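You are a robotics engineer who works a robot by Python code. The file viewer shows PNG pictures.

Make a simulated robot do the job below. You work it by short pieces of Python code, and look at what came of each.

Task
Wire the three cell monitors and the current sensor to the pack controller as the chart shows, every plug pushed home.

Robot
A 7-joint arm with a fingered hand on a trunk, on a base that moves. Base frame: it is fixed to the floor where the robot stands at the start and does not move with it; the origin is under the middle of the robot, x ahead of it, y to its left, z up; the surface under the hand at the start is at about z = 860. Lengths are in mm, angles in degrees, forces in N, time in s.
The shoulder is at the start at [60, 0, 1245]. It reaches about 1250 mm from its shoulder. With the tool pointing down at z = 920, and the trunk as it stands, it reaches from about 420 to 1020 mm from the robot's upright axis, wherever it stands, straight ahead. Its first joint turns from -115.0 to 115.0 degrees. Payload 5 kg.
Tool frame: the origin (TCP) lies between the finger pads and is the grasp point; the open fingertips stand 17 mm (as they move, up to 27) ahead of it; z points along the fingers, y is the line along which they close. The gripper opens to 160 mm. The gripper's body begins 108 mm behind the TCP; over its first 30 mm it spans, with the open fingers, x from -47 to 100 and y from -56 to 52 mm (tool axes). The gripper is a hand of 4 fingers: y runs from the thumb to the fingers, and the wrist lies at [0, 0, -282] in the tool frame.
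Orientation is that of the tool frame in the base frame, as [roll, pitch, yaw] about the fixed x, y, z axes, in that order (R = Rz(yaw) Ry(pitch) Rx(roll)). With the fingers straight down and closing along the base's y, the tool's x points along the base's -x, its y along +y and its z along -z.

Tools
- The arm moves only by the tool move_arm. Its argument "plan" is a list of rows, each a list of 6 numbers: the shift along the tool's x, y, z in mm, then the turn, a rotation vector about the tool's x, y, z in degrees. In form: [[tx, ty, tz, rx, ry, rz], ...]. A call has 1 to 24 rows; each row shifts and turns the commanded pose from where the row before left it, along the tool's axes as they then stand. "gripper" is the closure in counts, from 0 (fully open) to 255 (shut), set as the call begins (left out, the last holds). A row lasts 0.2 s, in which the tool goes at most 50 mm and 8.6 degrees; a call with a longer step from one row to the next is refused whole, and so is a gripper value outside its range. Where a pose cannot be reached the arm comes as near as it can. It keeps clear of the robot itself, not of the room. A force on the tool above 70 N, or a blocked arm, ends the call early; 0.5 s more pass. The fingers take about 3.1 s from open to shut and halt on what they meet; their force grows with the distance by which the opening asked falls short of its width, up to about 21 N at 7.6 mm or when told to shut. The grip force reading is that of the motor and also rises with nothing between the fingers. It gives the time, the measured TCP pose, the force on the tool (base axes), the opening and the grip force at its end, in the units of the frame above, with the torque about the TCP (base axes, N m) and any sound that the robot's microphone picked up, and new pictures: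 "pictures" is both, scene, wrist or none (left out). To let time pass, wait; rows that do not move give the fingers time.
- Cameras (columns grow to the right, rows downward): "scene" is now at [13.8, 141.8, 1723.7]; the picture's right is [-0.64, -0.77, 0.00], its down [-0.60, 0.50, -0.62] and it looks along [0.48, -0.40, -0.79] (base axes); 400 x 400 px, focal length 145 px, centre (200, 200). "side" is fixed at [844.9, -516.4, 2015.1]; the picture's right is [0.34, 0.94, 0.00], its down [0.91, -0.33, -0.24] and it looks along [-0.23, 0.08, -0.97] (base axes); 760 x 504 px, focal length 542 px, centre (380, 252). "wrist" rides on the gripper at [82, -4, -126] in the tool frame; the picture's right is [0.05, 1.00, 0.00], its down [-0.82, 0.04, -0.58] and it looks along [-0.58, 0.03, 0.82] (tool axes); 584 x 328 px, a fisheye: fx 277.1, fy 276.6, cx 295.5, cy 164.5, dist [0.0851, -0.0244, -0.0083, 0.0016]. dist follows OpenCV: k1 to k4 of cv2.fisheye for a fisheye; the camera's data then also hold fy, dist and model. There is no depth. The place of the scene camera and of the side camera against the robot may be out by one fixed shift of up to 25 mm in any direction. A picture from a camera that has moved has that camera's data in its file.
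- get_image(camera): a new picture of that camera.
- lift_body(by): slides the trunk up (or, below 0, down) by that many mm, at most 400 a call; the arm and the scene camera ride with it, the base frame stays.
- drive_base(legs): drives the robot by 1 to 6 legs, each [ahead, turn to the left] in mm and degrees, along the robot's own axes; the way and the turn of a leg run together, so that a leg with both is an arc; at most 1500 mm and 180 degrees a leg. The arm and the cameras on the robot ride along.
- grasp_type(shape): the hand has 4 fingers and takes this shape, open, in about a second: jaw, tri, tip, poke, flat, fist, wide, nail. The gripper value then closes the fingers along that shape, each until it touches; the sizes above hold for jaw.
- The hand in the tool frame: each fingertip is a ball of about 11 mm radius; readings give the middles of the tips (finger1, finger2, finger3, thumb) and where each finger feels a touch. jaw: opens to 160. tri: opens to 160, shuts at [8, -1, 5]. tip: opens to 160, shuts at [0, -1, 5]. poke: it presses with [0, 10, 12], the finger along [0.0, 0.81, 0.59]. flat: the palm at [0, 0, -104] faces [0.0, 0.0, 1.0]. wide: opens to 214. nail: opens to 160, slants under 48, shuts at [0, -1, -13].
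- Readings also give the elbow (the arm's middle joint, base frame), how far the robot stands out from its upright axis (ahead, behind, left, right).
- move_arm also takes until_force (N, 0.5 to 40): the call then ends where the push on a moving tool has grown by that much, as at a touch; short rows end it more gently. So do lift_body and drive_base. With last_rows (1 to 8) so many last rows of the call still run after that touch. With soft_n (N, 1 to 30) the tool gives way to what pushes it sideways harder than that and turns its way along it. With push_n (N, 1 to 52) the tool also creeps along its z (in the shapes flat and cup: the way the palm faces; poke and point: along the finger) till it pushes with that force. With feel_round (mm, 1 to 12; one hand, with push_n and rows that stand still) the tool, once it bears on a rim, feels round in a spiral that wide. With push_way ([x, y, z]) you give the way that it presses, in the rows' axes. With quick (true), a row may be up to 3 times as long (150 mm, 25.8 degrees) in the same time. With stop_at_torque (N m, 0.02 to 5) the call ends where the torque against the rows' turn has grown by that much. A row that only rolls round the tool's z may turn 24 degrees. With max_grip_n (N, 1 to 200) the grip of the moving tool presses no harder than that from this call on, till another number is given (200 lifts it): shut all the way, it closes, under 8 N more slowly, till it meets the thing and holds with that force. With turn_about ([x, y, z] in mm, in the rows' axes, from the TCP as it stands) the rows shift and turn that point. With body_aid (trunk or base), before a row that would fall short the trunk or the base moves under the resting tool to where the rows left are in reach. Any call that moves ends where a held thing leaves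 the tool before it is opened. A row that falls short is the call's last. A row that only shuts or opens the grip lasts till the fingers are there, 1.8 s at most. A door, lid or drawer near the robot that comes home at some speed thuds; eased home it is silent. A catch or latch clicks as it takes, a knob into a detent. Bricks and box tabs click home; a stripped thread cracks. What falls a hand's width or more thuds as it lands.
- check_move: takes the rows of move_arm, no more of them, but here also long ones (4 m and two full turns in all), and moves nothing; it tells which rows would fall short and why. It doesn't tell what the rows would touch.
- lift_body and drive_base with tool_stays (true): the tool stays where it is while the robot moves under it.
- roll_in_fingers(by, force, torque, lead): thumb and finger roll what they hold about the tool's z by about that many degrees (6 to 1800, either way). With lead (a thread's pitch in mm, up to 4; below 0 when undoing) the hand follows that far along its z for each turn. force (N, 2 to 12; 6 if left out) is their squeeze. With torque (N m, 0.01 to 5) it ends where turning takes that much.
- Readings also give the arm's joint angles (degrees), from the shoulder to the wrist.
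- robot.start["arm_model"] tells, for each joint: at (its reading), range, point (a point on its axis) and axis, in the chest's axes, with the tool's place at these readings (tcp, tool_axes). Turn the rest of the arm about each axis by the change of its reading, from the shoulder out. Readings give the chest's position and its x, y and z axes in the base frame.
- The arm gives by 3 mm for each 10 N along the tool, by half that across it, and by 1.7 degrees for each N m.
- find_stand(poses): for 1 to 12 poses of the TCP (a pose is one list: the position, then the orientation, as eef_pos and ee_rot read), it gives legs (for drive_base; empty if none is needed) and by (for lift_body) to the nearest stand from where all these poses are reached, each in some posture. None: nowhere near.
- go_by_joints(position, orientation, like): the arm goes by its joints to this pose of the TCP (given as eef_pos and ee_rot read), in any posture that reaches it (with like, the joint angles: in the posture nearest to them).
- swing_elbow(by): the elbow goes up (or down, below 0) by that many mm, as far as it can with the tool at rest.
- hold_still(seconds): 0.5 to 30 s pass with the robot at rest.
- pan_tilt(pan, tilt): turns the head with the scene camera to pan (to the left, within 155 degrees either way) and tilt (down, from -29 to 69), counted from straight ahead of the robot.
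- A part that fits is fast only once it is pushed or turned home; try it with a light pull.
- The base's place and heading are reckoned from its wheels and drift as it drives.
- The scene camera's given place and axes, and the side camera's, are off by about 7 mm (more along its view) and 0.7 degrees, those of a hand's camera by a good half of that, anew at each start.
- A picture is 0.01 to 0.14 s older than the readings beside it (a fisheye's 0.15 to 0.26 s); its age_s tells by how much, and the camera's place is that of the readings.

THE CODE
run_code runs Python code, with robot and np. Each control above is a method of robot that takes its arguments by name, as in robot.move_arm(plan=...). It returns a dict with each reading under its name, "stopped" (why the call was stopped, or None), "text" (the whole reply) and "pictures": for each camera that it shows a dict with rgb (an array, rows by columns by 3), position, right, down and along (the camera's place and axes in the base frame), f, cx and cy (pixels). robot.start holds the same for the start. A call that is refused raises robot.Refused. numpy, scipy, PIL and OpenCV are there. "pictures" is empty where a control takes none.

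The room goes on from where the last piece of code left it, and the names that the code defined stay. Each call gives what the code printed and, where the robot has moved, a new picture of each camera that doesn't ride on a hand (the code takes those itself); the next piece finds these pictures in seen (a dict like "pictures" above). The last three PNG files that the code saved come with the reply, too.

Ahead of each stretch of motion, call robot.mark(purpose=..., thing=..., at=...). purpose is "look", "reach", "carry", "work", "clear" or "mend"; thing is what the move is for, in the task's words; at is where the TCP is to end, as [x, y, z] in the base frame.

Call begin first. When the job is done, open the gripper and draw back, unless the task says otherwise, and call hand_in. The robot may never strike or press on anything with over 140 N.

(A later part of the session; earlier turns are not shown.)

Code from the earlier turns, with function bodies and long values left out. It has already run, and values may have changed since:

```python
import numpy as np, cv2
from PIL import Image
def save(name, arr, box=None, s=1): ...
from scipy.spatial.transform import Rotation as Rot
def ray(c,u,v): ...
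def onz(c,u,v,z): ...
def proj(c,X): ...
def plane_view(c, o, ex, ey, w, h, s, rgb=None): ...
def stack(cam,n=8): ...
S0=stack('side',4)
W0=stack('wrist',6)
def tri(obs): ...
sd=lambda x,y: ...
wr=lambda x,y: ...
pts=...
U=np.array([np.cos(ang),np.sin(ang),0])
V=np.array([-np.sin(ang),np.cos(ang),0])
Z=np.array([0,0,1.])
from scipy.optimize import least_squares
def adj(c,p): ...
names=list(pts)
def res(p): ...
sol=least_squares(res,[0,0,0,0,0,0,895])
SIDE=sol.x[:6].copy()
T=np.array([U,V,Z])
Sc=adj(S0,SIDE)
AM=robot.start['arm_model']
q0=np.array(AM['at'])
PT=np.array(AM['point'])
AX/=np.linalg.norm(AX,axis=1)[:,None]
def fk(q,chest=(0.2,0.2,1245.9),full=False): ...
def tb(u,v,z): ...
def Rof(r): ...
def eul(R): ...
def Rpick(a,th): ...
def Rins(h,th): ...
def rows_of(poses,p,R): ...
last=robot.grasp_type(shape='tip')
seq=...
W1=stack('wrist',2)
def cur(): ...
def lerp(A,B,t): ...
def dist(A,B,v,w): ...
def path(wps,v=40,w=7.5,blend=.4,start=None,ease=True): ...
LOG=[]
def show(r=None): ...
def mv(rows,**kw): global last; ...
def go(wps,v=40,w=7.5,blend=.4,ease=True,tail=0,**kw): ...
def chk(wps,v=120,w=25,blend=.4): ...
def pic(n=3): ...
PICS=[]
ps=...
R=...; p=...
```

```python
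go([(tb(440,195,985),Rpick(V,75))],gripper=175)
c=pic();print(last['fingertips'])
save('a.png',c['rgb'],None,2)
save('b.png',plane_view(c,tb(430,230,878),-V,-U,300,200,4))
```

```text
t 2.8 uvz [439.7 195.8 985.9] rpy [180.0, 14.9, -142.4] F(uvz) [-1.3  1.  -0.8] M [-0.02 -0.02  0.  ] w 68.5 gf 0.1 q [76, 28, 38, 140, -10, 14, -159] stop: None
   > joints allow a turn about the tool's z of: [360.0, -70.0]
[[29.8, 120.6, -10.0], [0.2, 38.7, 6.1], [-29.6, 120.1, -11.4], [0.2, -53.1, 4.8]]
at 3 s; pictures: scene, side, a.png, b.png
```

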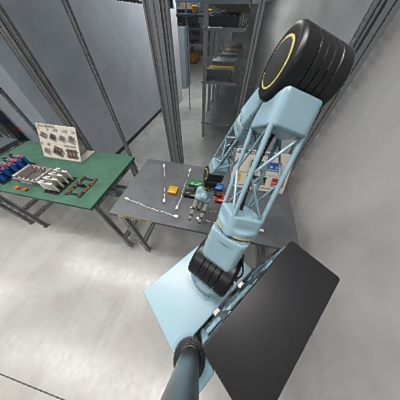

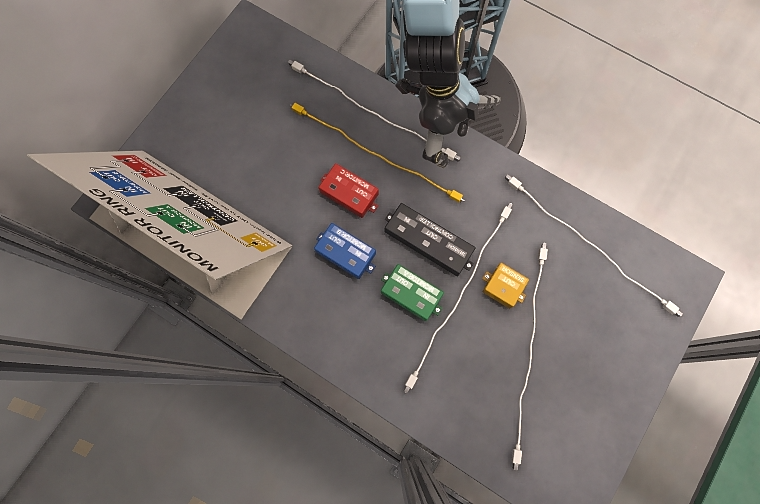

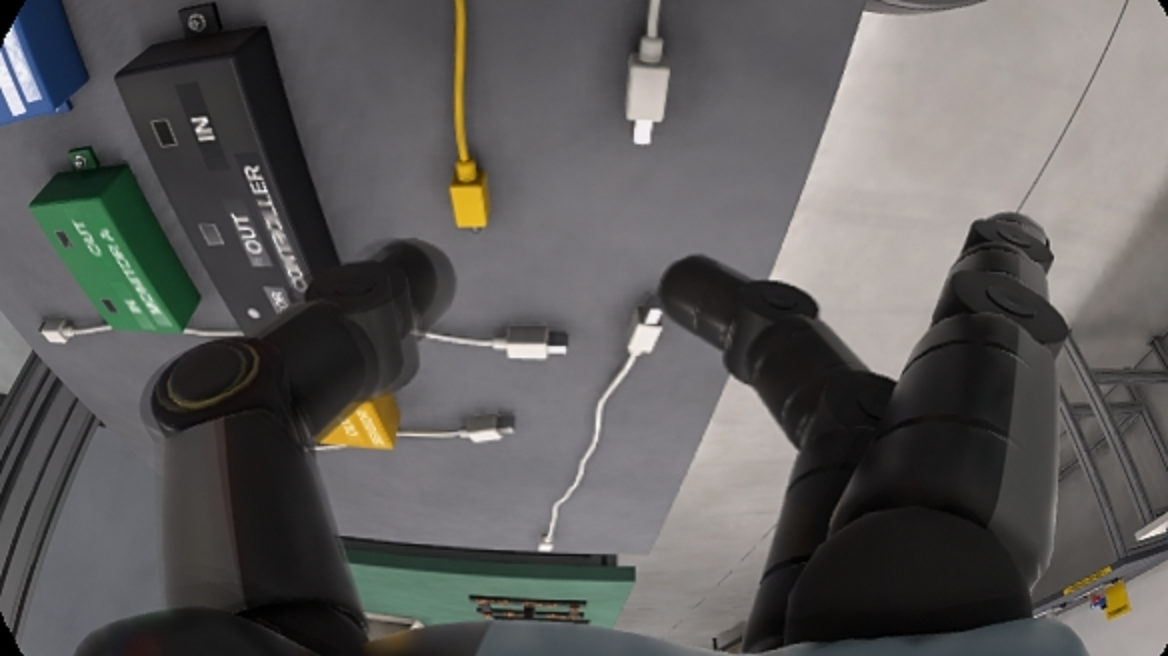

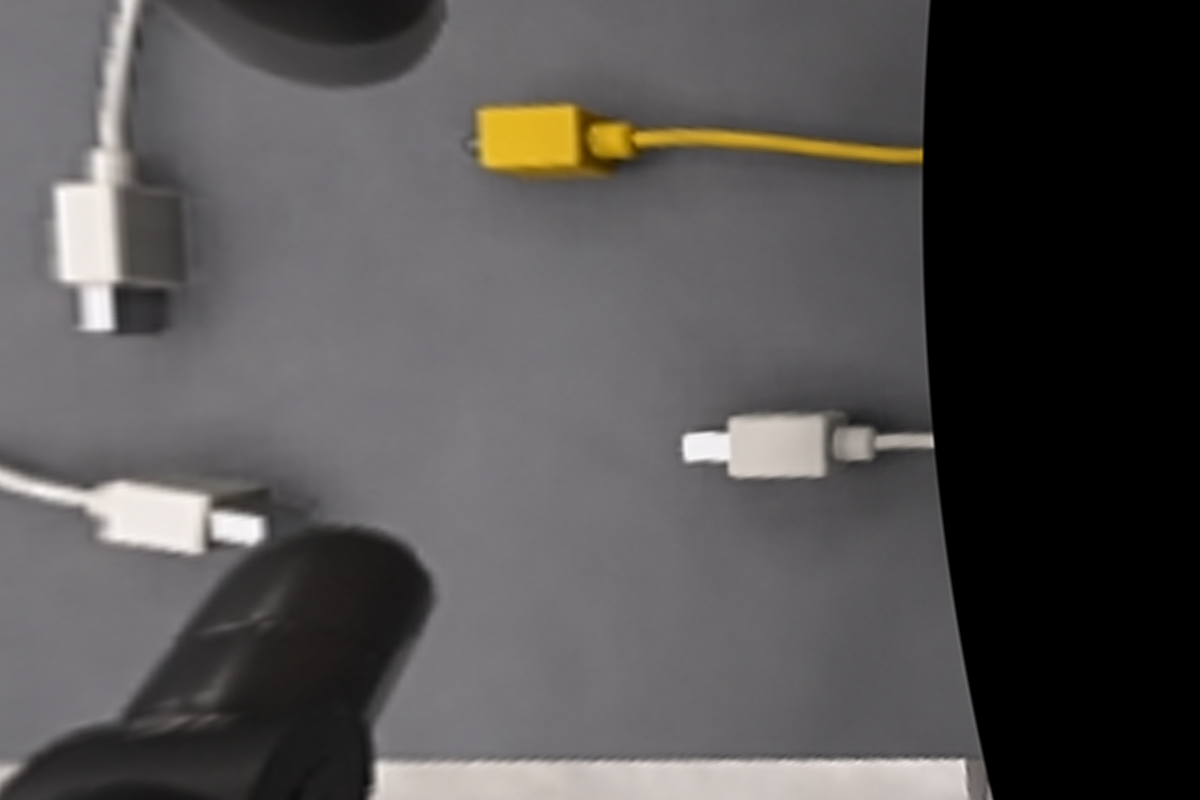

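```python
PICS.pop();c=pic(6);W2=c
def grid(name,c,boxes,s=10,cols=3,draw=None):
    from PIL import ImageDraw
    tiles=[]
    for (x0,y0,x1,y1) in boxes:
        M=np.float32([[s,0,-(x0-.5)*s-.5+0*s],[0,s,-(y0-.5)*s-.5]])
        a=cv2.warpAffine(c['rgb'],M,((x1-x0)*s,(y1-y0)*s),flags=cv2.INTER_CUBIC)
        im=Image.fromarray(a);d=ImageDraw.Draw(im)
        for x in range(x0,x1):
            if x%10==0:X=(x-x0+.5)*s;d.line([X,0,X,8],fill=(0,255,255));d.text((X+2,8),str(x),fill=(0,255,255))
        for y in range(y0,y1):
            if y%10==0:Y=(y-y0+.5)*s;d.line([0,Y,8,Y],fill=(0,255,255));d.text((10,Y-5),str(y),fill=(0,255,255))
        for seg,col in (draw or []):
            q=(np.array(seg)-[x0-.5,y0-.5])*s;d.line([tuple(v) for v in q],fill=col,width=1)
        tiles.append(im)
    w=max(t.width for t in tiles);h=max(t.height for t in tiles);cols=min(cols,len(tiles))
    out=Image.new('RGB',(w*cols,h*int(np.ceil(len(tiles)/cols))))
    for i,t in enumerate(tiles):out.paste(t,((i%cols)*w,(i//cols)*h))
    out.save(name)
grid('a.png',c,[(300,15,350,75),(210,65,260,125),(240,140,290,200),(300,135,350,195),(55,35,105,95),(80,90,130,150)],s=9)
```

```text
at 3 s; pictures: a.png
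```

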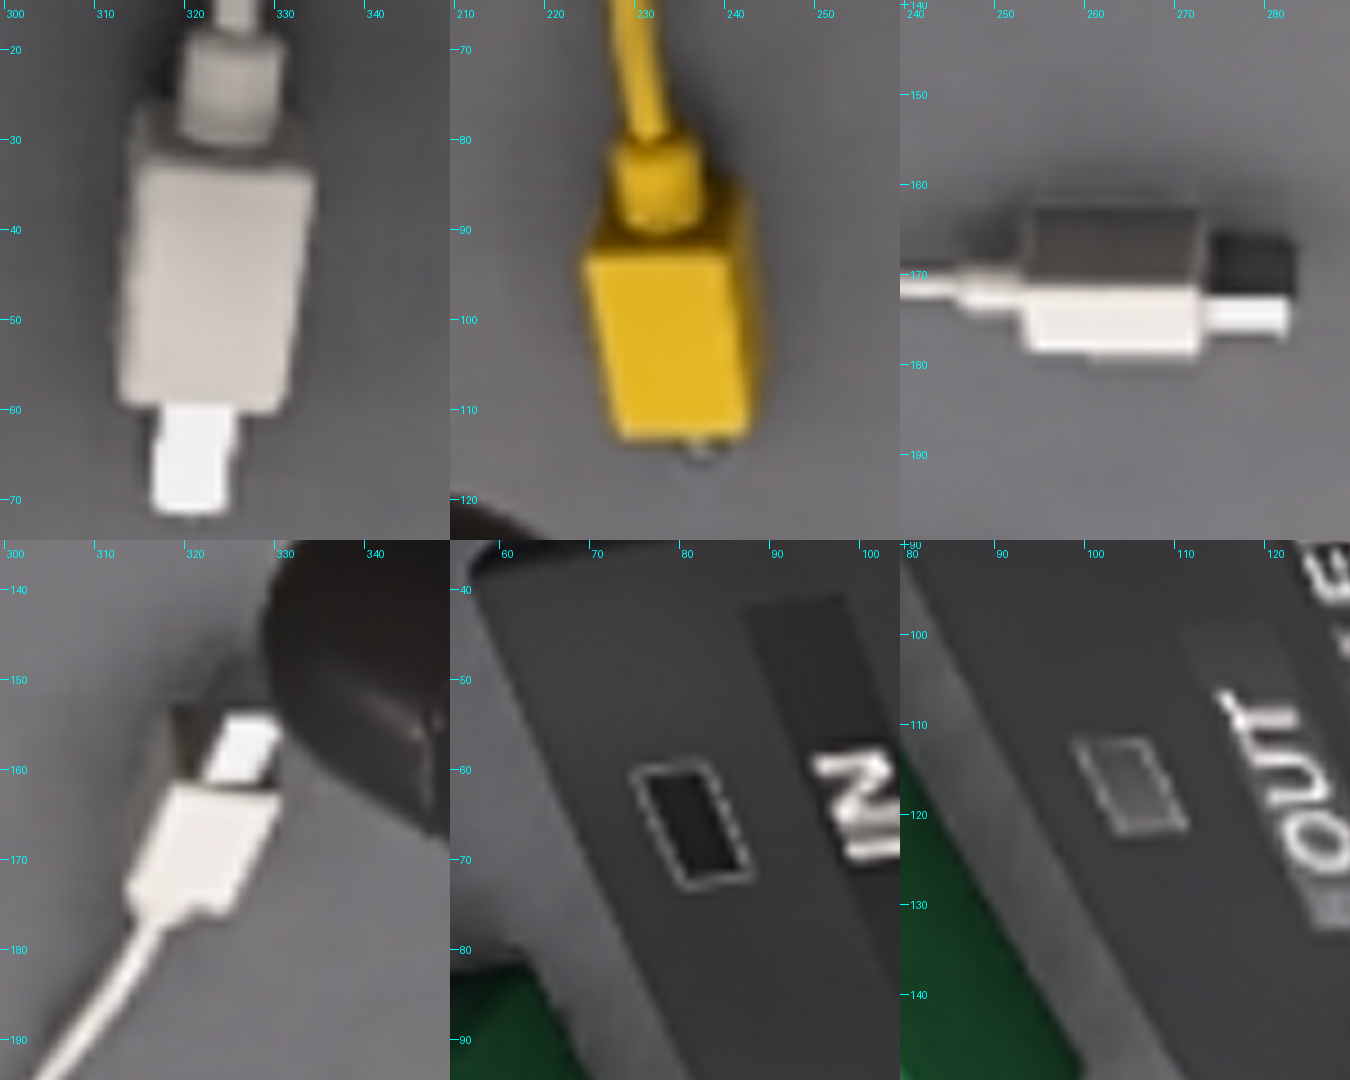

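```python
def px(box,X,Y,s=9,ox=0,oy=0): return (box[0]-.5+(X-ox)/s, box[1]-.5+(Y-oy)/s)
b=(300,15);o1=[px(b,*p) for p in [(136,165),(316,174),(119,403),(283,414),(152,513),(227,515),(135,100)]]
b=(240,140);o2=[px(b,*p,ox=900) for p in [(1024,285),(1203,287),(1024,207),(1203,207),(1028,353),(1200,361),(1290,297),(1288,335),(1297,237)]]
def flat(u,v,yaw,zc):
    a=U*np.cos(np.radians(yaw))+V*np.sin(np.radians(yaw));return tb(u,v,zc),np.array([a,np.cross(Z,a),Z]).T  # x to the tip, y left, z up
for ZT in (856,860,864):
  def res(p):
    L,Wd,H,l,w,h=p[:6];r=[]
    m1=[(-L/2,Wd/2,H/2),(-L/2,-Wd/2,H/2),(L/2,Wd/2,H/2),(L/2,-Wd/2,H/2),(L/2+l,w/2,h/2),(L/2+l,-w/2,h/2),(-L/2,Wd/2,-H/2)]
    m1=[(x,-y,z) for x,y,z in m1]
    o,R=flat(*p[6:9],ZT+H/2);r+=list((proj(W2,o+np.array(m1)@R.T)-o1).ravel())
    m2=[(-L/2,Wd/2,H/2),(L/2,Wd/2,H/2),(-L/2,Wd/2,-H/2),(L/2,Wd/2,-H/2),(-L/2,-Wd/2,H/2),(L/2,-Wd/2,H/2),(L/2+l,w/2,h/2),(L/2+l,-w/2,h/2),(L/2+l,w/2,-h/2)]
    o,R=flat(*p[9:12],ZT+H/2);r+=list((proj(W2,o+np.array(m2)@R.T)-o2).ravel())
    return r
  s=least_squares(res,[24,16,16,12,8,11,418,181,90,470,357,180]);print(ZT,s.x.round(2),np.abs(s.fun).max().round(2))
for k,a,b in [('K_IN',wr(394,49),(81.2,65.9)),('K_OUT',wr(455,122),(105.1,116.8))]:
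    X,e=tri([(W0,*a),(W2,*b)]);print(k,(T@X).round(1),e)
```

```text
856 [ 25.08  15.93  14.77  12.85   7.74  11.3  417.48 189.44  91.17 472.62
 368.21 181.61] 0.75
860 [ 24.64  15.65  14.51  12.63   7.6   11.1  417.94 187.63  91.17 472.12
 363.29 181.61] 0.75
864 [ 24.21  15.38  14.26  12.41   7.47  10.9  418.39 185.81  91.17 471.62
 358.36 181.61] 0.75
K_IN [628.9 188.5 898. ] [array([0.86, 0.01]), array([-1.15, -0.43])]
K_OUT [629.  249.5 897.5] [array([ 0.49, -0.03]), array([-0.64, -0.22])]
at 3 s; pictures: none, as the robot has not moved
```

```python
PIN=np.array([0.2,-1,5.])
def adir(yaw): return U*np.cos(np.radians(yaw))+V*np.sin(np.radians(yaw))
def grasp_pose(u,v,yaw,th,z,back=3):
    a=adir(yaw);R=Rpick(a,th);return tb(u,v,z)-a*back-R@PIN,R
gp=grasp_pose(417.9,187.6,91.2,50,900)
robot.mark(purpose='reach',thing='white lead plug for monitor B OUT',at=list(grasp_pose(417.9,187.6,91.2,50,872)[0]))
chk([gp,grasp_pose(417.9,187.6,91.2,50,872)],blend=.05,v=40,w=8)
go([gp],gripper=190,tail=2)
c=pic();W3=c;print(last['fingertips'])
save('a.png',c['rgb'],None,2)
```

```text
4 rows: every row is in reach
t 5.4 uvz [417.2 182.  902.7] rpy [-179.8, 40.1, -141.0] F(uvz) [-0.2 -0.6 -0.4] M [0.01 0.01 0.01] w 39.8 gf 0.1 q [105, 60, 48, 140, -25, 7, -174] stop: None
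   > mean force: [-0.38, -0.06, -0.08]
   > joints allow a turn about the tool's z of: [360.0, -10.0]
[[29.8, 123.0, -12.9], [0.0, 30.1, 5.6], [-29.8, 122.6, -12.1], [0.6, -32.5, 4.1]]
at 5 s; pictures: scene, side, a.png
```

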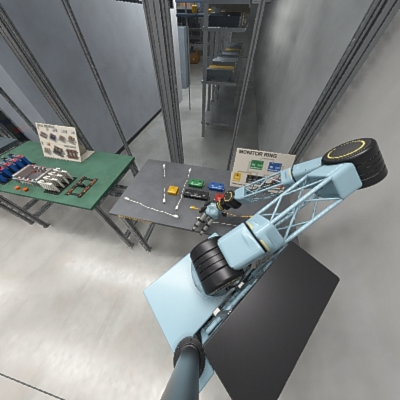

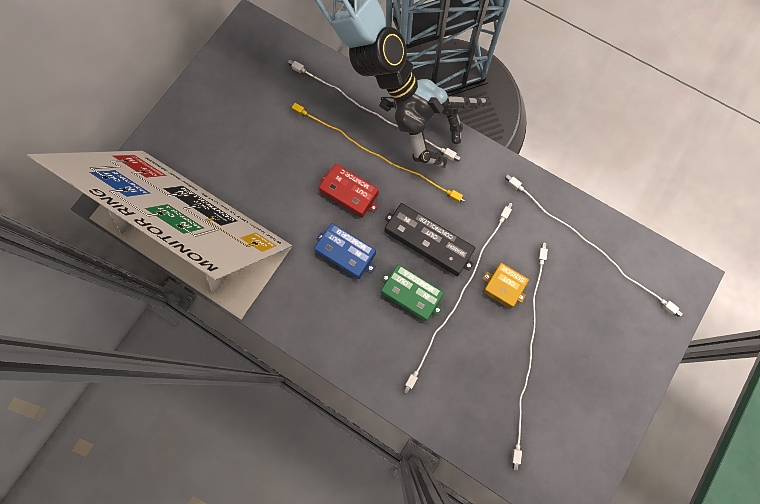

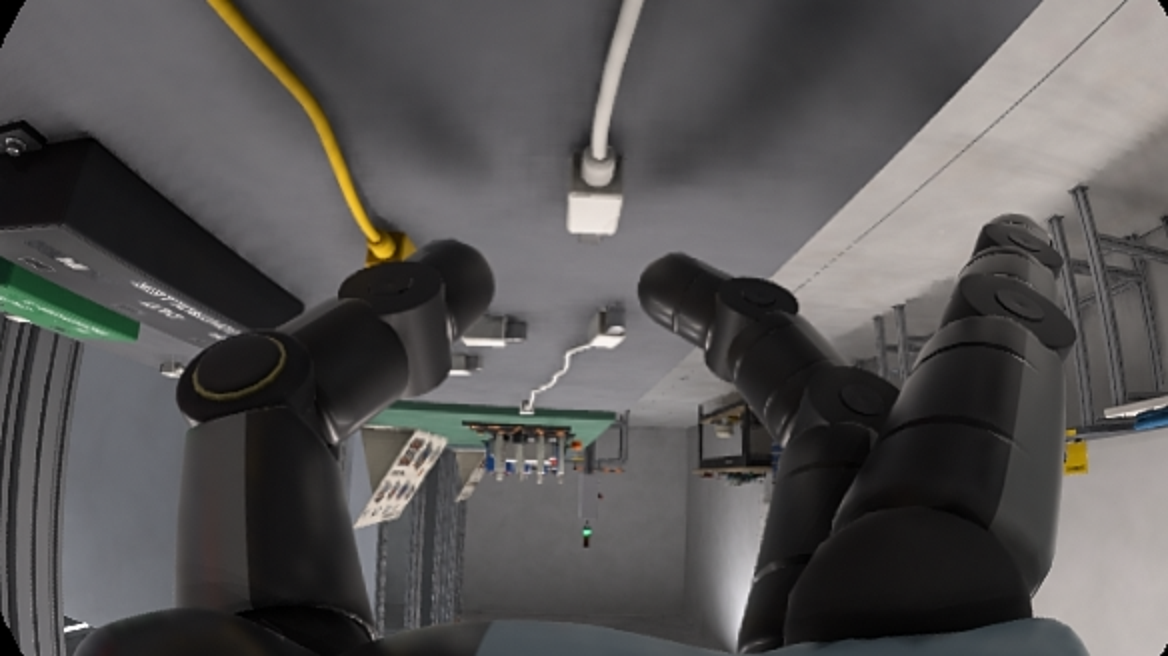

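```python
PL=dict(L=25,W=16,H=14.7,l=12.7,w=7.7,h=11.2)
def boxsegs(x0,x1,w,h):
    c=[(x,y,z) for x in(x0,x1) for y in(-w/2,w/2) for z in(-h/2,h/2)]
    return [np.array([c[i],c[j]]) for i in range(8) for j in range(i+1,8) if bin(i^j).count('1')==1]
def plugsegs(c,o,R,P=None,col=(255,0,0)):
    P=P or PL;S=boxsegs(-P['L']/2,P['L']/2,P['W'],P['H'])+boxsegs(P['L']/2,P['L']/2+P['l'],P['w'],P['h'])
    return [(proj(c,o+s@R.T),col) for s in S]
def ballsegs(c,X,r=11,col=(0,255,0)):
    d=X-c['position'];d/=np.linalg.norm(d);e1=np.cross(d,c['down']);e1/=np.linalg.norm(e1);e2=np.cross(d,e1)
    t=np.linspace(0,2*np.pi,40)[:,None];return [(proj(c,X+r*(np.cos(t)*e1+np.sin(t)*e2)),col)]
def tipsegs(c):
    p,R=c['tcp'];return sum([ballsegs(c,p+R@t) for t in c['tips']],[])
D=plugsegs(W3,*flat(417.9,187.6,91.2,867.3))+tipsegs(W3)
grid('a.png',W3,[(195,65,365,175)],s=8,draw=D)
grid('b.png',W3,[(475,95,545,150),(0,55,70,150),(225,145,325,195)],s=7,draw=D,cols=2)
grid('c.png',W2,[(170,110,380,175),(470,95,545,150)],s=6,draw=tipsegs(W2),cols=1)
for c in (W0,W2,W3):
    p,R=c['tcp'];print((R.T@(c['position']-p)).round(2),(R.T@c['right']).round(4),(R.T@c['along']).round(4))
```

```text
[  82.29   -3.14 -126.7 ] [5.380e-02 9.986e-01 7.000e-04] [-0.5766  0.0305  0.8163]
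[  81.39   -3.85 -125.34] [ 0.0537  0.9986 -0.0022] [-0.5782  0.0329  0.8152]
[  81.42   -2.37 -126.07] [ 5.070e-02  9.987e-01 -8.000e-04] [-0.5773  0.03    0.816 ]
at 5 s; pictures: a.png, b.png, c.png
```

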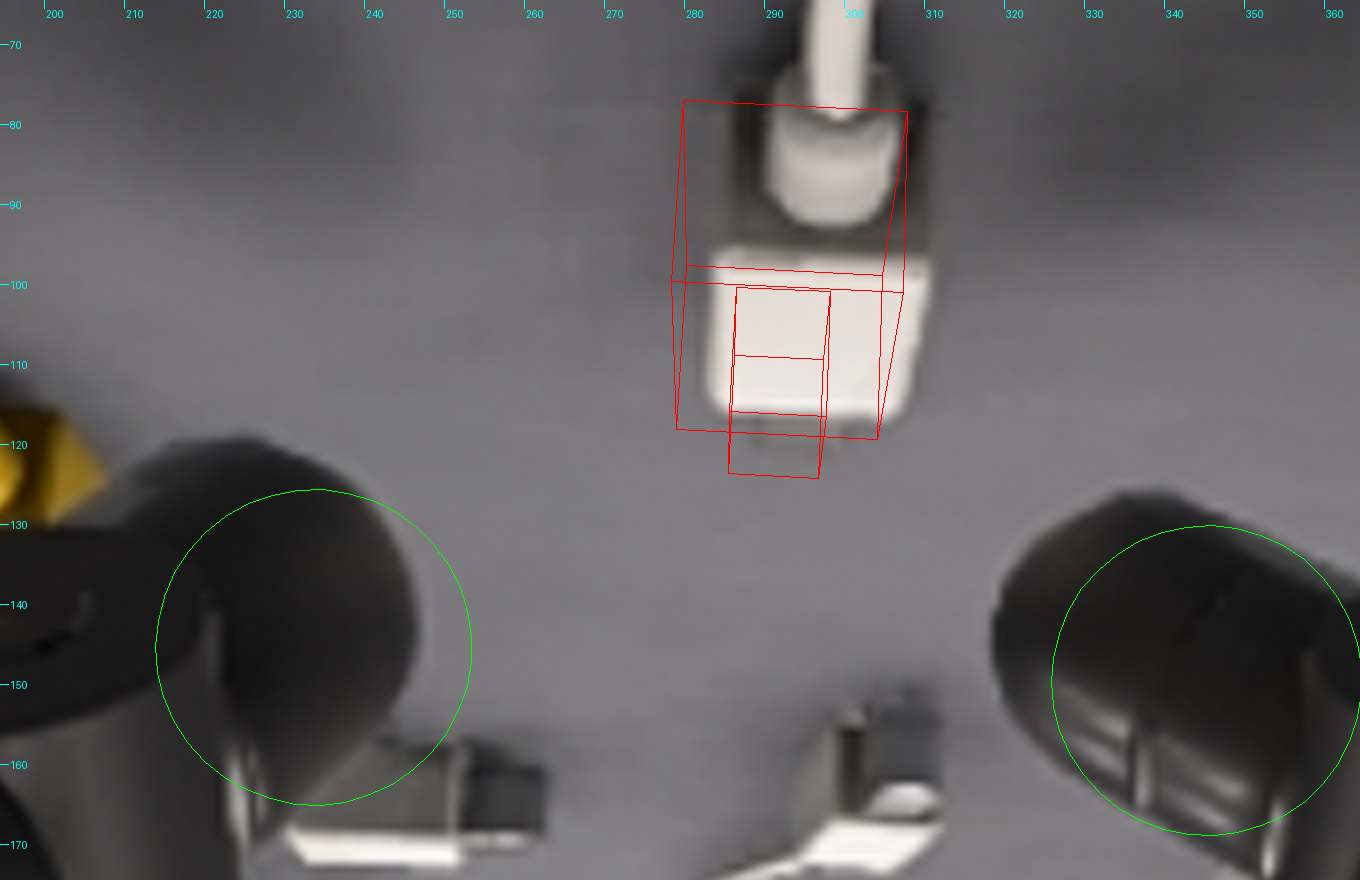

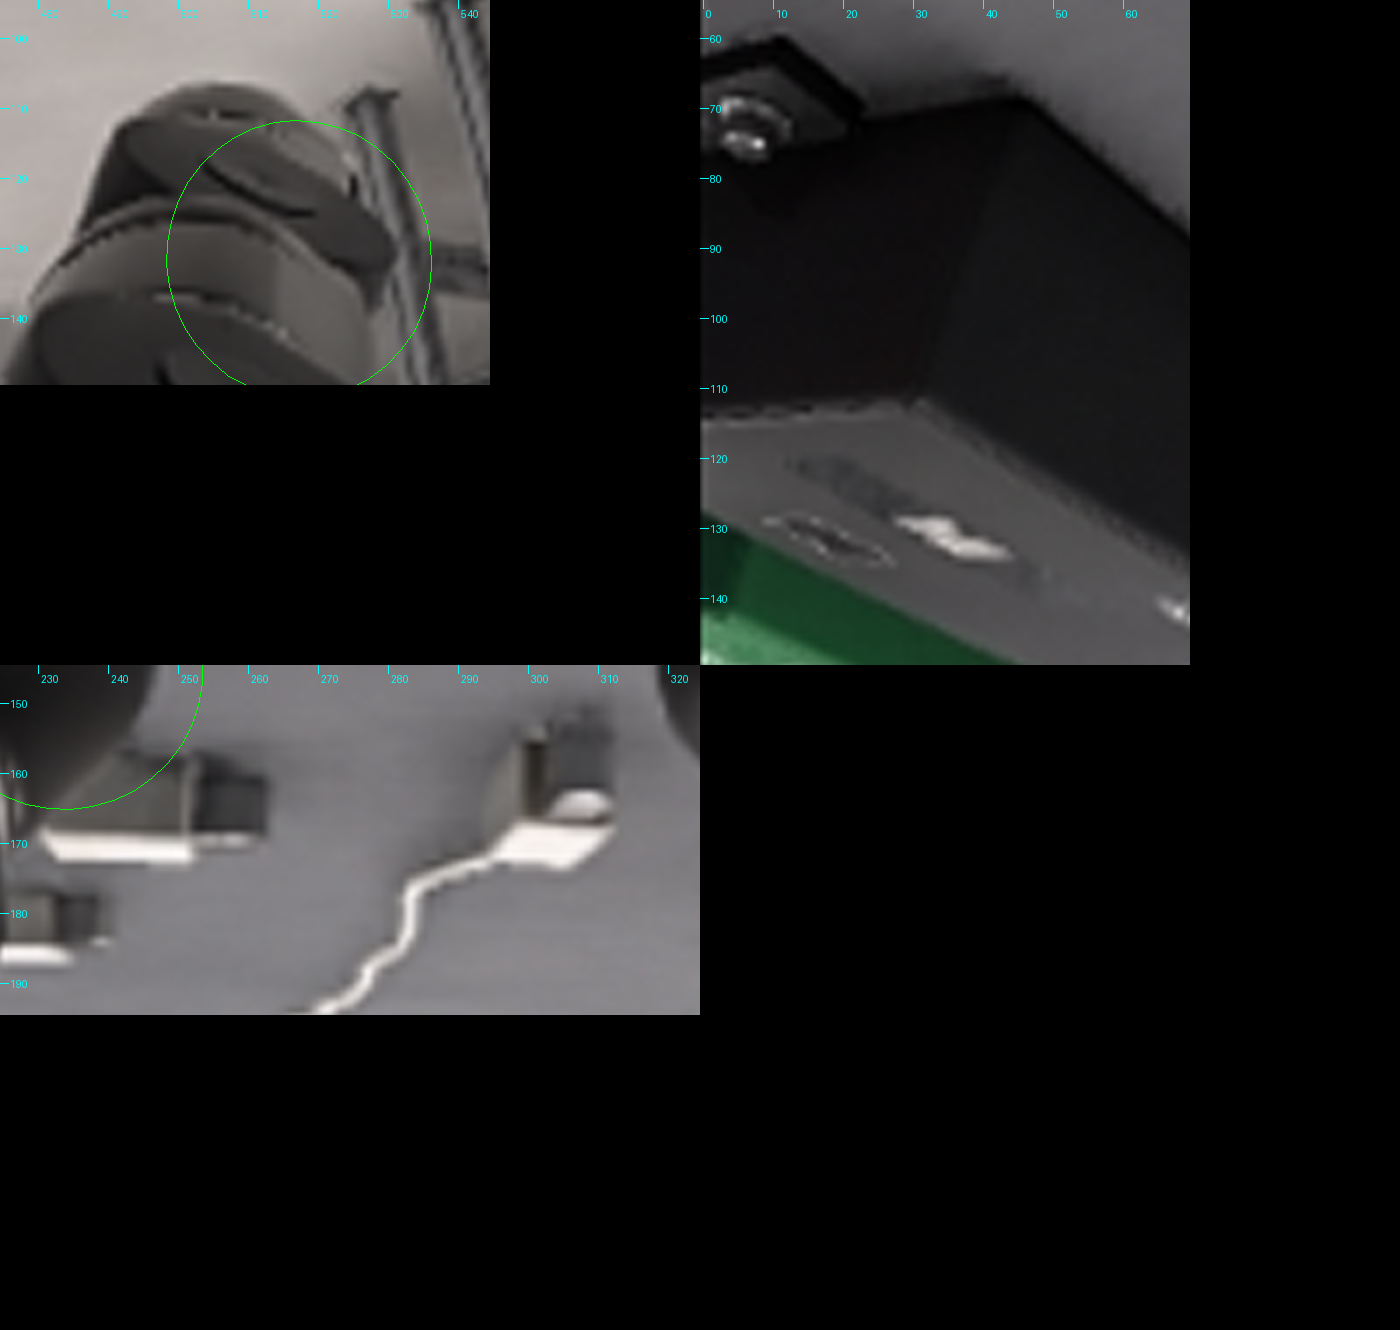

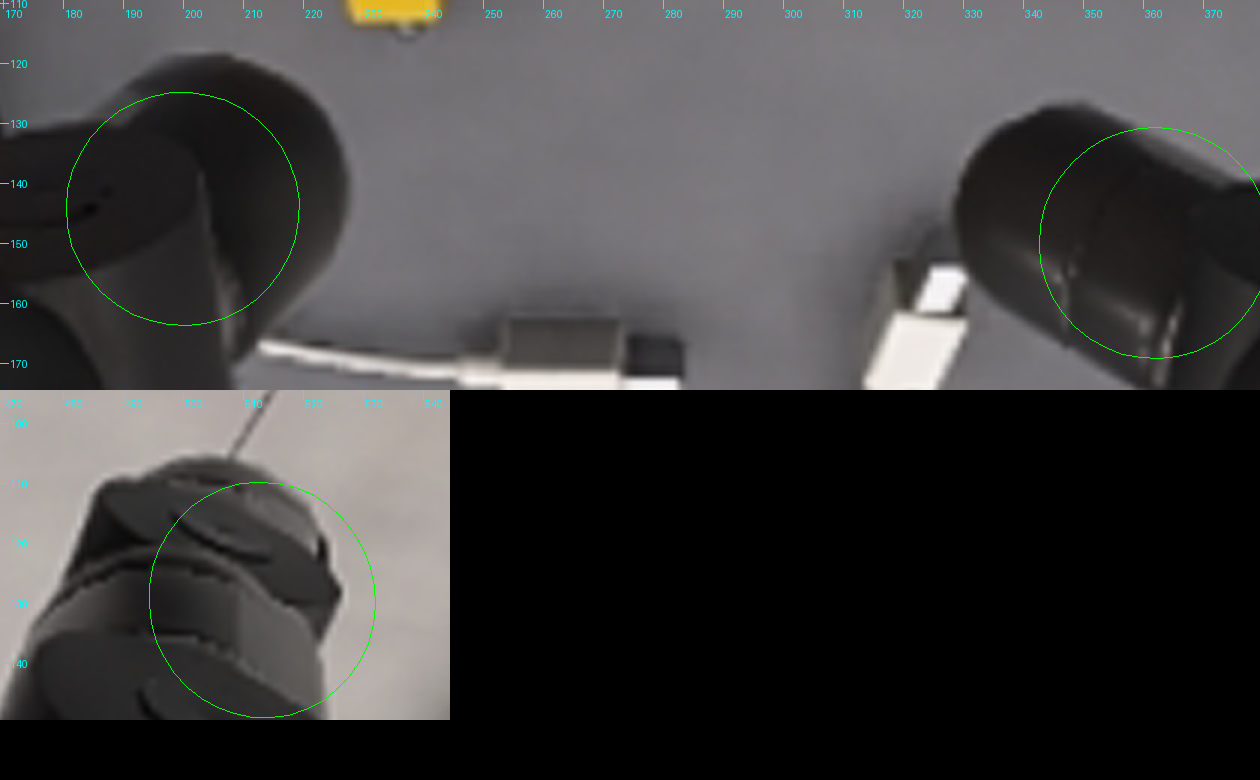

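```python
def cam(c,m=None,d=None):
    m=MOUNT if m is None else m
    if d is not None:m=m+d
    c=dict(c);B=np.array([c['right'],c['down'],c['along']]).T
    u_,_,vt=np.linalg.svd(B);B=u_@vt
    c['position']=c['position']+B@m[:3];B=B@Rot.from_rotvec(np.radians(m[3:6])).as_matrix()
    c['right'],c['down'],c['along']=B.T;return c
SOCK={'K_IN':(630,187.4),'K_OUT':(630,249),'K_S':(630,310),'A_IN':(750,309),'A_OUT':(750,249),'B_IN':(750,141),'B_OUT':(750,82),'S':(630,438),'C_OUT':(631,71),'C_IN':(631,11)}
OS=[(W0,k,wr(*pts[k][1])) for k in names if k in SOCK]+[(W2,'K_IN',(81.2,65.9)),(W2,'K_OUT',(105.1,116.8)),(W2,'K_S',wr(253,313)),(W2,'A_OUT',wr(65,239)),(W2,'A_IN',wr(108,306)),(W3,'K_IN',(17.9,131.6))]
# plug corners: name = end (r rear, f front, n nose tip) + side (l/r) + height (t/b)
def corner(n,P):
    s=1 if n[1]=='l' else -1;t=1 if n[2]=='t' else -1
    if n[0]=='n':return np.array([P['L']/2+P['l'],s*P['w']/2,t*P['h']/2])
    if n[0]=='m':return np.array([P['L']/2,s*P['w']/2,t*P['h']/2])
    return np.array([P['L']/2*(1 if n[0]=='f' else -1),s*P['W']/2,t*P['H']/2])
OP=[(W2,'P4a',n,o) for n,o in zip(['rrt','rlt','frt','flt','nrt','nlt'],o1)]+[(W2,'P2b',n,o) for n,o in zip(['rlt','flt','rlb','flb','rrt','frt','nlt','nrt','nlb'],o2)]
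b=(195,65)
OP+=[(W3,'P4a',n,px(b,*o,s=8)) for n,o in zip(['rrt','rlt','frt','flt'],[(712,247),(932,260),(706,414),(907,424)])]
print('side check',[(T@onz(W2,*o,875)).round(1) for o in o1[:2]])
OP=[(c,k,(n[0]+{'l':'r','r':'l'}[n[1]]+n[2]) if k=='P4a' and False else n,o) for c,k,n,o in OP]
OP+=[(W3,'P2b',n,px(b,*o,s=8)) for n,o in zip(['flt','rlt','frt','rrt','nlt','nlb'],[(460,838),(285,835),(463,864),(305,862),(545,836),(545,762)])]
OP+=[(W0,'P2b',n,px((220,0),*o,s=6)) for n,o in zip(['rlt','flt','rrt','frt'],[(846,351),(935,293),(880,399),(968,341)])]
OP+=[(W3,'P3b',n,px(b,*o,s=8)) for n,o in zip(['frt','flt','rlt'],[(836,818),(945,824),(885,872)])]
OP+=[(W2,'P3b',n,px((300,135),*o,oy=540)) for n,o in zip(['frt','flt','rlt','rrt'],[(172,783),(283,795),(229,914),(124,897)])]
OP+=[(W0,'P3b',n,px((220,0),*o,s=6)) for n,o in zip(['frt','flt','rlt','rrt'],[(1096,84),(1157,65),(1187,166),(1126,186)])]
for c,k,n,o in OP:print(k,n,(T@onz(c,*o,875 if n[2]=='t' else 860)).round(1),end='; ')
```

```text
side check [array([426.3, 175.5, 875. ]), array([410.4, 175. , 875. ])]
P4a rrt [426.3 175.5 875. ]; P4a rlt [410.4 175.  875. ]; P4a frt [425.6 199.6 875. ]; P4a flt [410.1 199.5 875. ]; P4a nrt [421.3 211.3 875. ]; P4a nlt [414. 211. 875.]; P2b rlt [484.  355.2 875. ]; P2b flt [459.2 353.8 875. ]; P2b rlb [485.7 356.4 860. ]; P2b flb [460.2 354.7 860. ]; P2b rrt [484.4 370.9 875. ]; P2b frt [459.8 371.  875. ]; P2b nlt [447.3 355.2 875. ]; P2b nrt [447.4 363.9 875. ]; P2b nlb [446.8 360.4 860. ]; P4a rrt [423.5 169.4 875. ]; P4a rlt [408.9 169.3 875. ]; P4a frt [423.3 196.3 875. ]; P4a flt [407.7 196.  875. ]; P2b flt [455.4 344.  875. ]; P2b rlt [481.1 347.7 875. ]; P2b frt [456.4 360.8 875. ]; P2b rrt [480.9 365.1 875. ]; P2b nlt [443.1 340.2 875. ]; P2b nlb [444.9 355.9 860.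 ]; P2b rlt [483.7 351.5 875. ]; P2b flt [459.3 350.4 875. ]; P2b rrt [482.4 365.9 875. ]; P2b frt [457.8 364.5 875. ]; P3b frt [403.8 321.8 875. ]; P3b flt [389.2 322.1 875. ]; P3b rlt [394.3 352.4 875. ]; P3b frt [405.6 331.3 875. ]; P3b flt [390.7 332.7 875. ]; P3b rlt [394.3 358.9 875. ]; P3b rrt [409.4 356.  875. ]; P3b frt [404.  326.9 875. ]; P3b flt [389.2 329.9 875. ]; P3b rlt [393.  354.1 875. ]; P3b rrt [408.2 351.1 875. ];
at 5 s; pictures: none, as the robot has not moved
```

```python
OP=[(c,k,(n[0]+{'l':'r','r':'l'}[n[1]]+n[2]) if k=='P3b' else n,o) for c,k,n,o in OP]
PLUGS={'P4a':[418,187,91],'P2b':[472,362,181],'P3b':[399,342,-100]}
OT=[(W3,1,(338,145.),(1,1.5)),(W3,3,(227,141.),(1,4))]
def BA(verbose=True):
    global MOUNT,ZT,ZB,PL
    cs=[];[cs.append(o[0]) for o in OS+OP if not any(o[0] is c for c in cs)]
    ix=lambda c:[i for i,d in enumerate(cs) if d is c][0]
    sk=[k for k in SOCK if any(o[1]==k for o in OS)];pk=list(PLUGS)
    x0=np.concatenate([MOUNT,[ZT,ZB],[PL[k] for k in 'LWHlwh'],np.ravel([SOCK[k] for k in sk]),np.ravel([PLUGS[k] for k in pk]),np.zeros(6*len(cs))])
    def un(x):
        i=14;S={k:x[i+2*j:i+2*j+2] for j,k in enumerate(sk)};i+=2*len(sk)
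        Pp={k:x[i+3*j:i+3*j+3] for j,k in enumerate(pk)};i+=3*len(pk)
        return x[:6],x[6],x[7],dict(zip('LWHlwh',x[8:14])),S,Pp,x[i:].reshape(-1,6)
    def res(x,det=False):
        m,zt,zb,P,S,Pp,d=un(x);C=[cam(c,m,d[i]) for i,c in enumerate(cs)];r=[]
        for c,k,o in OS:
            e=proj(C[ix(c)],tb(*S[k],zb))-o;r+=list(e/.4)
            if det:print(ix(c),k,e.round(1),end='; ')
        for c,k,n,o in OP:
            O,R=flat(*Pp[k],zt+P['H']/2);e=proj(C[ix(c)],O+R@corner(n,P))-o;r+=list(e/.6)
            if det and np.abs(e).max()>1:print(ix(c),k,n,e.round(1),end='; ')
        for c,i,o,s in OT:
            p,R=c['tcp'];e=proj(cam(c,m),p+R@c['tips'][i])-o;r+=list(e/s/1.5)
            if det:print('tip',e.round(1),end='; ')
        r+=list(m[:3]/3)+list(m[3:]/.4)+list((d/[.4,.4,.4,.06,.06,.06]).ravel())+[(zt-ZT0[0])/ZT0[1]]
        return np.array(r)
    s=least_squares(res,x0,loss='soft_l1',f_scale=2)
    m,zt,zb,P,S,Pp,d=un(s.x);sdv=np.sqrt(np.diag(np.linalg.inv(s.jac.T@s.jac)))
    MOUNT,ZT,ZB,PL=m.copy(),zt,zb,P;SOCK.update({k:tuple(v) for k,v in S.items()});PLUGS.update({k:list(v) for k,v in Pp.items()})
    if verbose:
        res(s.x,True);print('\nmount',m.round(2),'sd',sdv[:8].round(2),'zt',round(zt,1),'zb',round(zb,1),{k:round(v,2) for k,v in P.items()})
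        print({k:np.round(v,1).tolist() for k,v in SOCK.items()});print({k:np.round(v,1).tolist() for k,v in PLUGS.items()});print(d.round(2))
MOUNT=np.zeros(6);ZT=860.;ZB=895.;ZT0=(860,5)
BA()
```

```text
0 K_IN [0.  0.2]; 0 K_OUT [-0.2  0.1]; 0 K_S [ 0.1 -0. ]; 0 A_IN [ 0.1 -0.1]; 0 A_OUT [ 0.4 -0.3]; 0 B_IN [ 0. -0.]; 0 B_OUT [-0. -0.]; 0 S [0. 0.]; 1 K_IN [ 0.4 -0. ]; 1 K_OUT [ 0.2 -0. ]; 1 K_S [-0.1 -0. ]; 1 A_OUT [-0.5  0.2]; 1 A_IN [-0.1  0. ]; 2 K_IN [-0.3 -0. ]; 2 P4a rrt [-0.2  1.3]; 2 P4a flt [-0.5 -1. ]; 2 P3b rrt [ 1.  -0.8]; tip [-0.9 -1. ]; tip [-0.6 -0.3]; 
mount [ 3.93  3.21 -1.07  0.06  0.19  0.44] sd [0.98 1.18 1.44 0.15 0.3  0.23 1.2  1.4 ] zt 860.0 zb 892.6 {'L': np.float64(25.33), 'W': np.float64(15.62), 'H': np.float64(14.91), 'l': np.float64(12.61), 'w': np.float64(7.65), 'h': np.float64(11.45)}
{'K_IN': [627.7, 192.5], 'K_OUT': [627.8, 254.7], 'K_S': [628.3, 316.7], 'A_IN': [748.6, 314.6], 'A_OUT': [746.5, 254.5], 'B_IN': [747.2, 145.1], 'B_OUT': [747.3, 85.6], 'S': [628.5, 446.5], 'C_OUT': [631, 71], 'C_IN': [631, 11]}
{'P4a': [411.5, 188.9, 91.2], 'P2b': [466.3, 365.6, 181.7], 'P3b': [393.5, 348.2, -100.2]}
[[ 0.23  0.23  0.27 -0.04  0.04  0.02]
 [ 0.62 -0.39 -0.12  0.05  0.04 -0.01]
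 [-0.58  0.25 -0.15 -0.   -0.08 -0.  ]]
at 5 s; pictures: none, as the robot has not moved
```

```python
g1=grasp_pose(411.5,188.9,91.2,50,885);g2=grasp_pose(411.5,188.9,91.2,50,868)
chk([g1,g2],blend=.2,v=8,w=8)
go([g1,g2],v=4,blend=.3,until_force=2.5,ease=False)
p,R=cur();print([(T@(p+R@t)).round(1) for t in np.array(last['fingertips'])]);print(last['text'])
c=pic();W4=c
save('a.png',c['rgb'],None,2)
```

```text
5 rows: every row is in reach
t 7.7 uvz [411.2 182.  879.2] rpy [-179.8, 40.1, -141.1] F(uvz) [0.  0.2 0.9] M [-0.02 -0.04 -0.01] w 39.8 gf 0.2 q [104, 63, 46, 140, -43, 5, -158] stop: stopped in row 9: the force on the tool changed by as much as was asked; the commanded pose now lies on the row's line, as far along as the tool got
   > touch: [-, -, -, [8.5, -38.0, 19.2]]
   > joints allow a turn about the tool's z of: [360.0, -20.0]
   > stopped in row 9: the force on the tool changed by as much as was asked; the commanded pose now lies on the row's line, as far along as the tool got
[array([287.2, 146.2, 870.8]), array([381. , 184.9, 874.8]), array([288.2, 194.3, 907.3]), array([443.6, 184.9, 875.8])]
time: 7.7
eef_pos: [394.7, -215.4, 879.2]
ee_rot: [-179.8, 40.1, -141.1]
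ft_force: [0.2, 0.1, 0.9]
moment: [-0.04, -0.01, -0.01]
width: 39.8
gripper_force: 0.2
shape: tip
fingertips: [[30.5, 124.8, -15.1], [0.0, 30.1, 5.6], [-29.8, 122.6, -12.1], [0.6, -32.5, 4.1]]
touch: [-, -, -, [8.5, -38.0, 19.2]]
joint angles: [104.5, 63.1, 46.3, 140.2, -43.2, 4.8, -158.1]
elbow: [-23.0, -449.2, 1443.6]
joints allow a turn about the tool's z of: [360.0, -20.0]
trunk travel left (down, up): [-600.0, 390.0]
robot x, y, heading: [-1.1, 2.2, -0.2]
stands out: [438.0, 310.0, 350.0, 534.0]
chest position: [-0.0, 0.1, 1246.2]
chest axes: [[1.0, 0.0, 0.0001], [0.0, 1.0, 0.0001], [-0.0001, -0.0001, 1.0]]
head pan, tilt: [-39.7, 51.7]
stopped in row 9: the force on the tool changed by as much as was asked; the commanded pose now lies on the row's line, as far along as the tool got
at 8 s; pictures: scene, side, a.png
```

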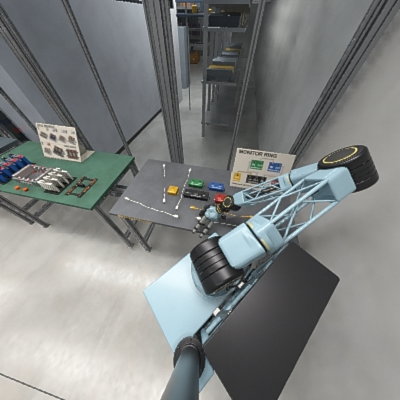

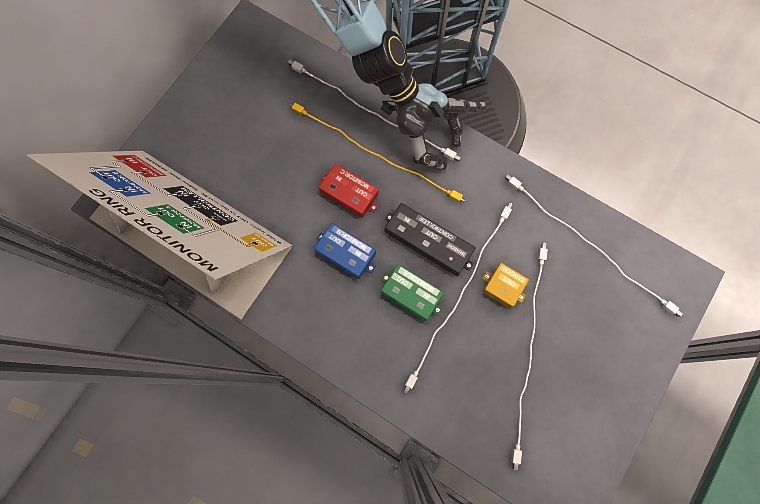

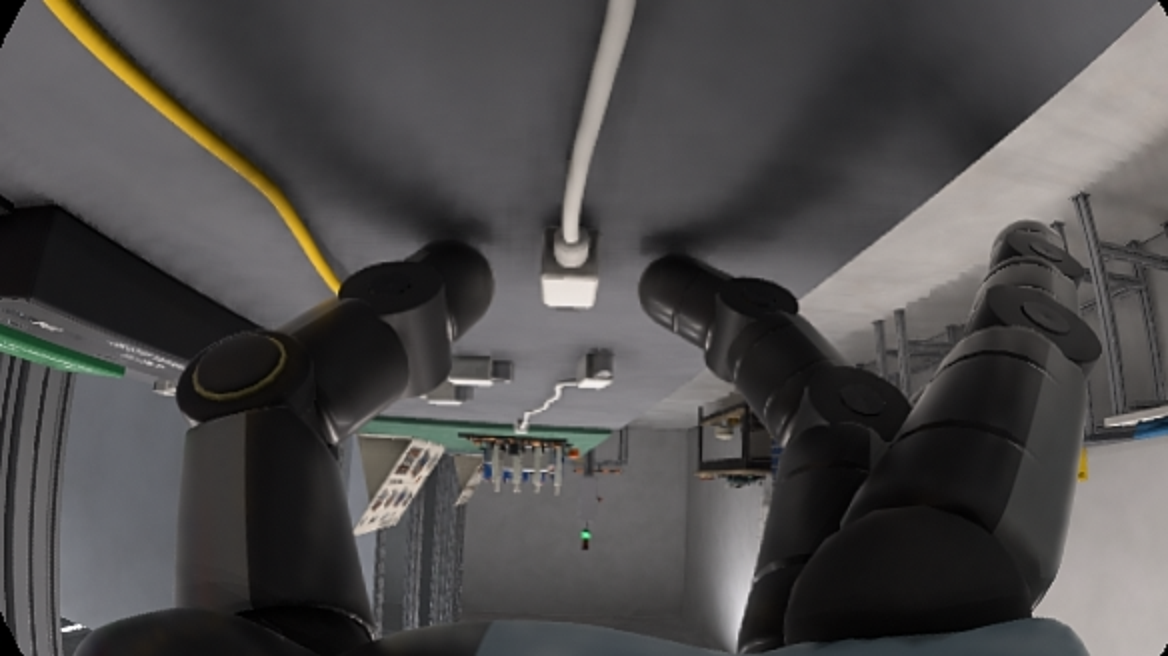

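```python
def down_tool(): return [float(v) for v in cur()[1].T@(-Z)]
Z6=[0.]*6
def tips():
    p,R=cur();t=np.array(last['fingertips']);print('tips tool',t.tolist(),'heights',[round(float((p+R@x)[2]-ZT),1) for x in t])
    if 'touch' in last:print('touch',last['touch'])
mv([Z6]*3,push_n=4,push_way=down_tool());show();tips()
mv([Z6]*2,gripper=255,max_grip_n=10,push_n=3,push_way=down_tool());show();tips()
c=pic();W5=c
grid('a.png',c,[(195,95,375,185)],s=7)
```

```text
t 8.5 uvz [411.3 181.9 879.1] rpy [-179.6, 40.3, -140.9] F(uvz) [ 0.1 -0.1  3.9] M [ 0.   -0.14  0.03] w 39.8 gf 0.1 q [104, 63, 46, 140, -43, 5, -158] stop: None
   > mean force: [0.29, 0.1, 2.35]
   > touch: [-, -, -, [8.6, -36.9, 18.7]]
   > joints allow a turn about the tool's z of: [360.0, -20.0]
tips tool [[30.5, 124.8, -15.1], [0.0, 30.1, 5.6], [-29.8, 122.6, -12.1], [0.6, -32.5, 4.1]] heights [10.2, 14.7, 46.9, 15.7]
touch [None, None, None, [8.6, -36.9, 18.7]]
t 10.4 uvz [411.4 182.1 879.3] rpy [-179.7, 40.2, -141.0] F(uvz) [1.3 0.2 2.2] M [ 0.02 -0.05  0.  ] w 12.7 gf 9.8 q [104, 63, 46, 140, -43, 5, -158] stop: None
   > mean force: [0.87, -0.85, 2.63]
   > touch: [-, [0.5, 5.9, 5.3], -, [2.2, -13.0, 6.7]]
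   > joints allow a turn about the tool's z of: [360.0, -20.0]
tips tool [[30.6, 116.6, -8.4], [0.3, 13.5, 6.4], [-29.1, 114.5, -6.4], [-0.8, -19.6, 4.2]] heights [5.5, 14.1, 42.5, 16.7]
touch [None, [0.5, 5.9, 5.3], None, [2.2, -13.0, 6.7]]
at 10 s; pictures: scene, side, a.png
```

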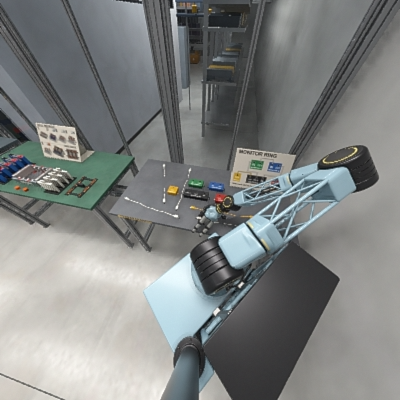

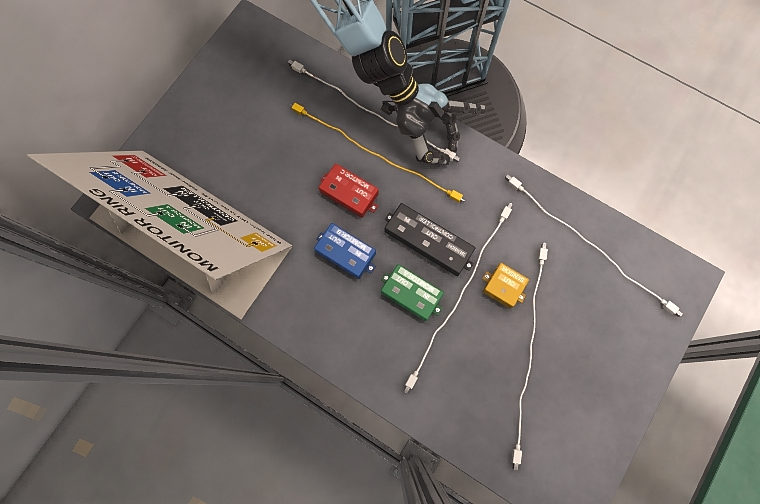

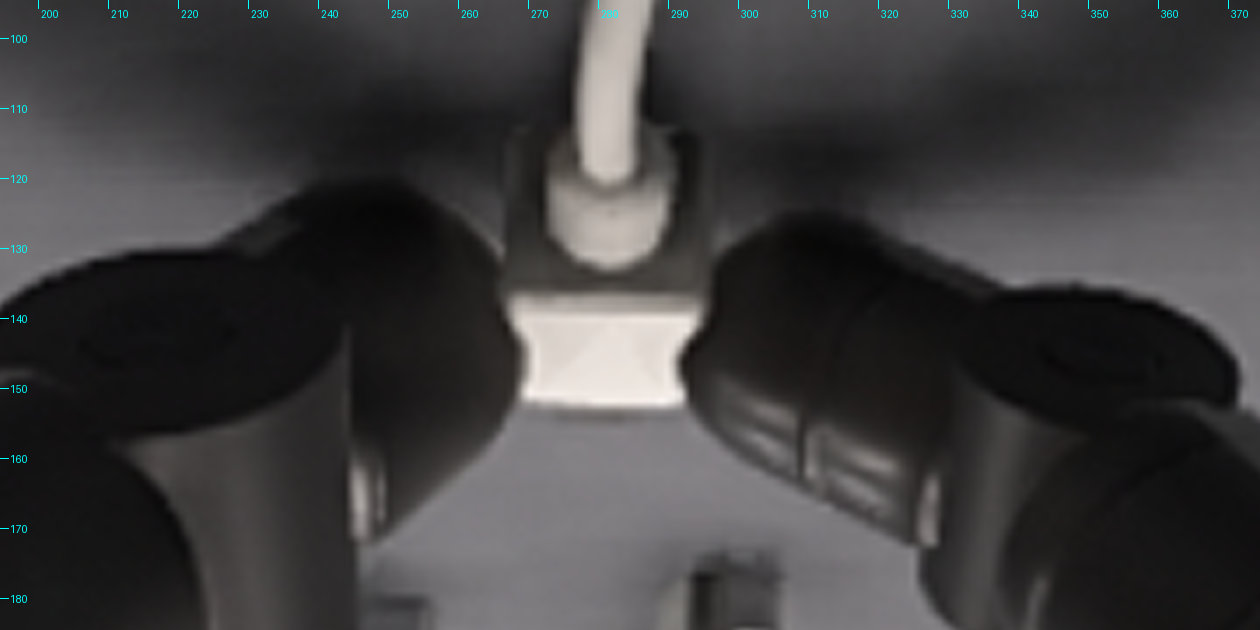

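```python
robot.mark(purpose='carry',thing='white lead plug to monitor B OUT',at=list(tb(747,90,912)))
mv([Z6]*2,gripper=255,max_grip_n=18);show();tips()
p,R=cur()
go([(p+Z*25,R)],v=8);tips()
c=pic();W6=c
grid('a.png',c,[(195,95,375,185)],s=7)
```

```text
t 11.3 uvz [410.8 181.8 879.3] rpy [-179.8, 40.1, -141.1] F(uvz) [-0.7  0.1  1.8] M [-0.01  0.02  0.01] w 12.1 gf 13.1 q [104, 63, 46, 140, -43, 5, -158] stop: None
   > mean force: [-0.07, 0.14, 1.84]
   > touch: [[33.3, 89.9, -2.7], [0.4, 6.6, 5.7], -, [1.2, -11.9, 7.2]]
   > joints allow a turn about the tool's z of: [360.0, -20.0]
tips tool [[29.5, 101.9, 1.7], [-0.2, 15.0, 5.9], [-29.7, 102.2, 1.8], [-0.8, -19.6, 4.2]] heights [-1.3, 14.9, 36.8, 16.6]
touch [[33.3, 89.9, -2.7], [0.4, 6.6, 5.7], None, [1.2, -11.9, 7.2]]
t 13.2 uvz [411.4 181.5 903.8] rpy [179.9, 40.0, -141.3] F(uvz) [ 0.3  0.3 -0.3] M [-0.06  0.02 -0.01] w 12.0 gf 8.4 q [106, 61, 49, 141, -39, 7, -160] stop: None
   > touch: [-, [-0.7, 6.1, 5.9], -, [-0.4, -10.2, 4.7]]
   > joints allow a turn about the tool's z of: [360.0, 0.0]
tips tool [[30.3, 94.1, 5.2], [0.3, 13.8, 6.9], [-30.5, 93.9, 4.6], [-0.8, -19.6, 4.2]] heights [20.4, 38.3, 60.0, 41.1]
touch [None, [-0.7, 6.1, 5.9], None, [-0.4, -10.2, 4.7]]
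at 13 s; pictures: scene, side, a.png
```

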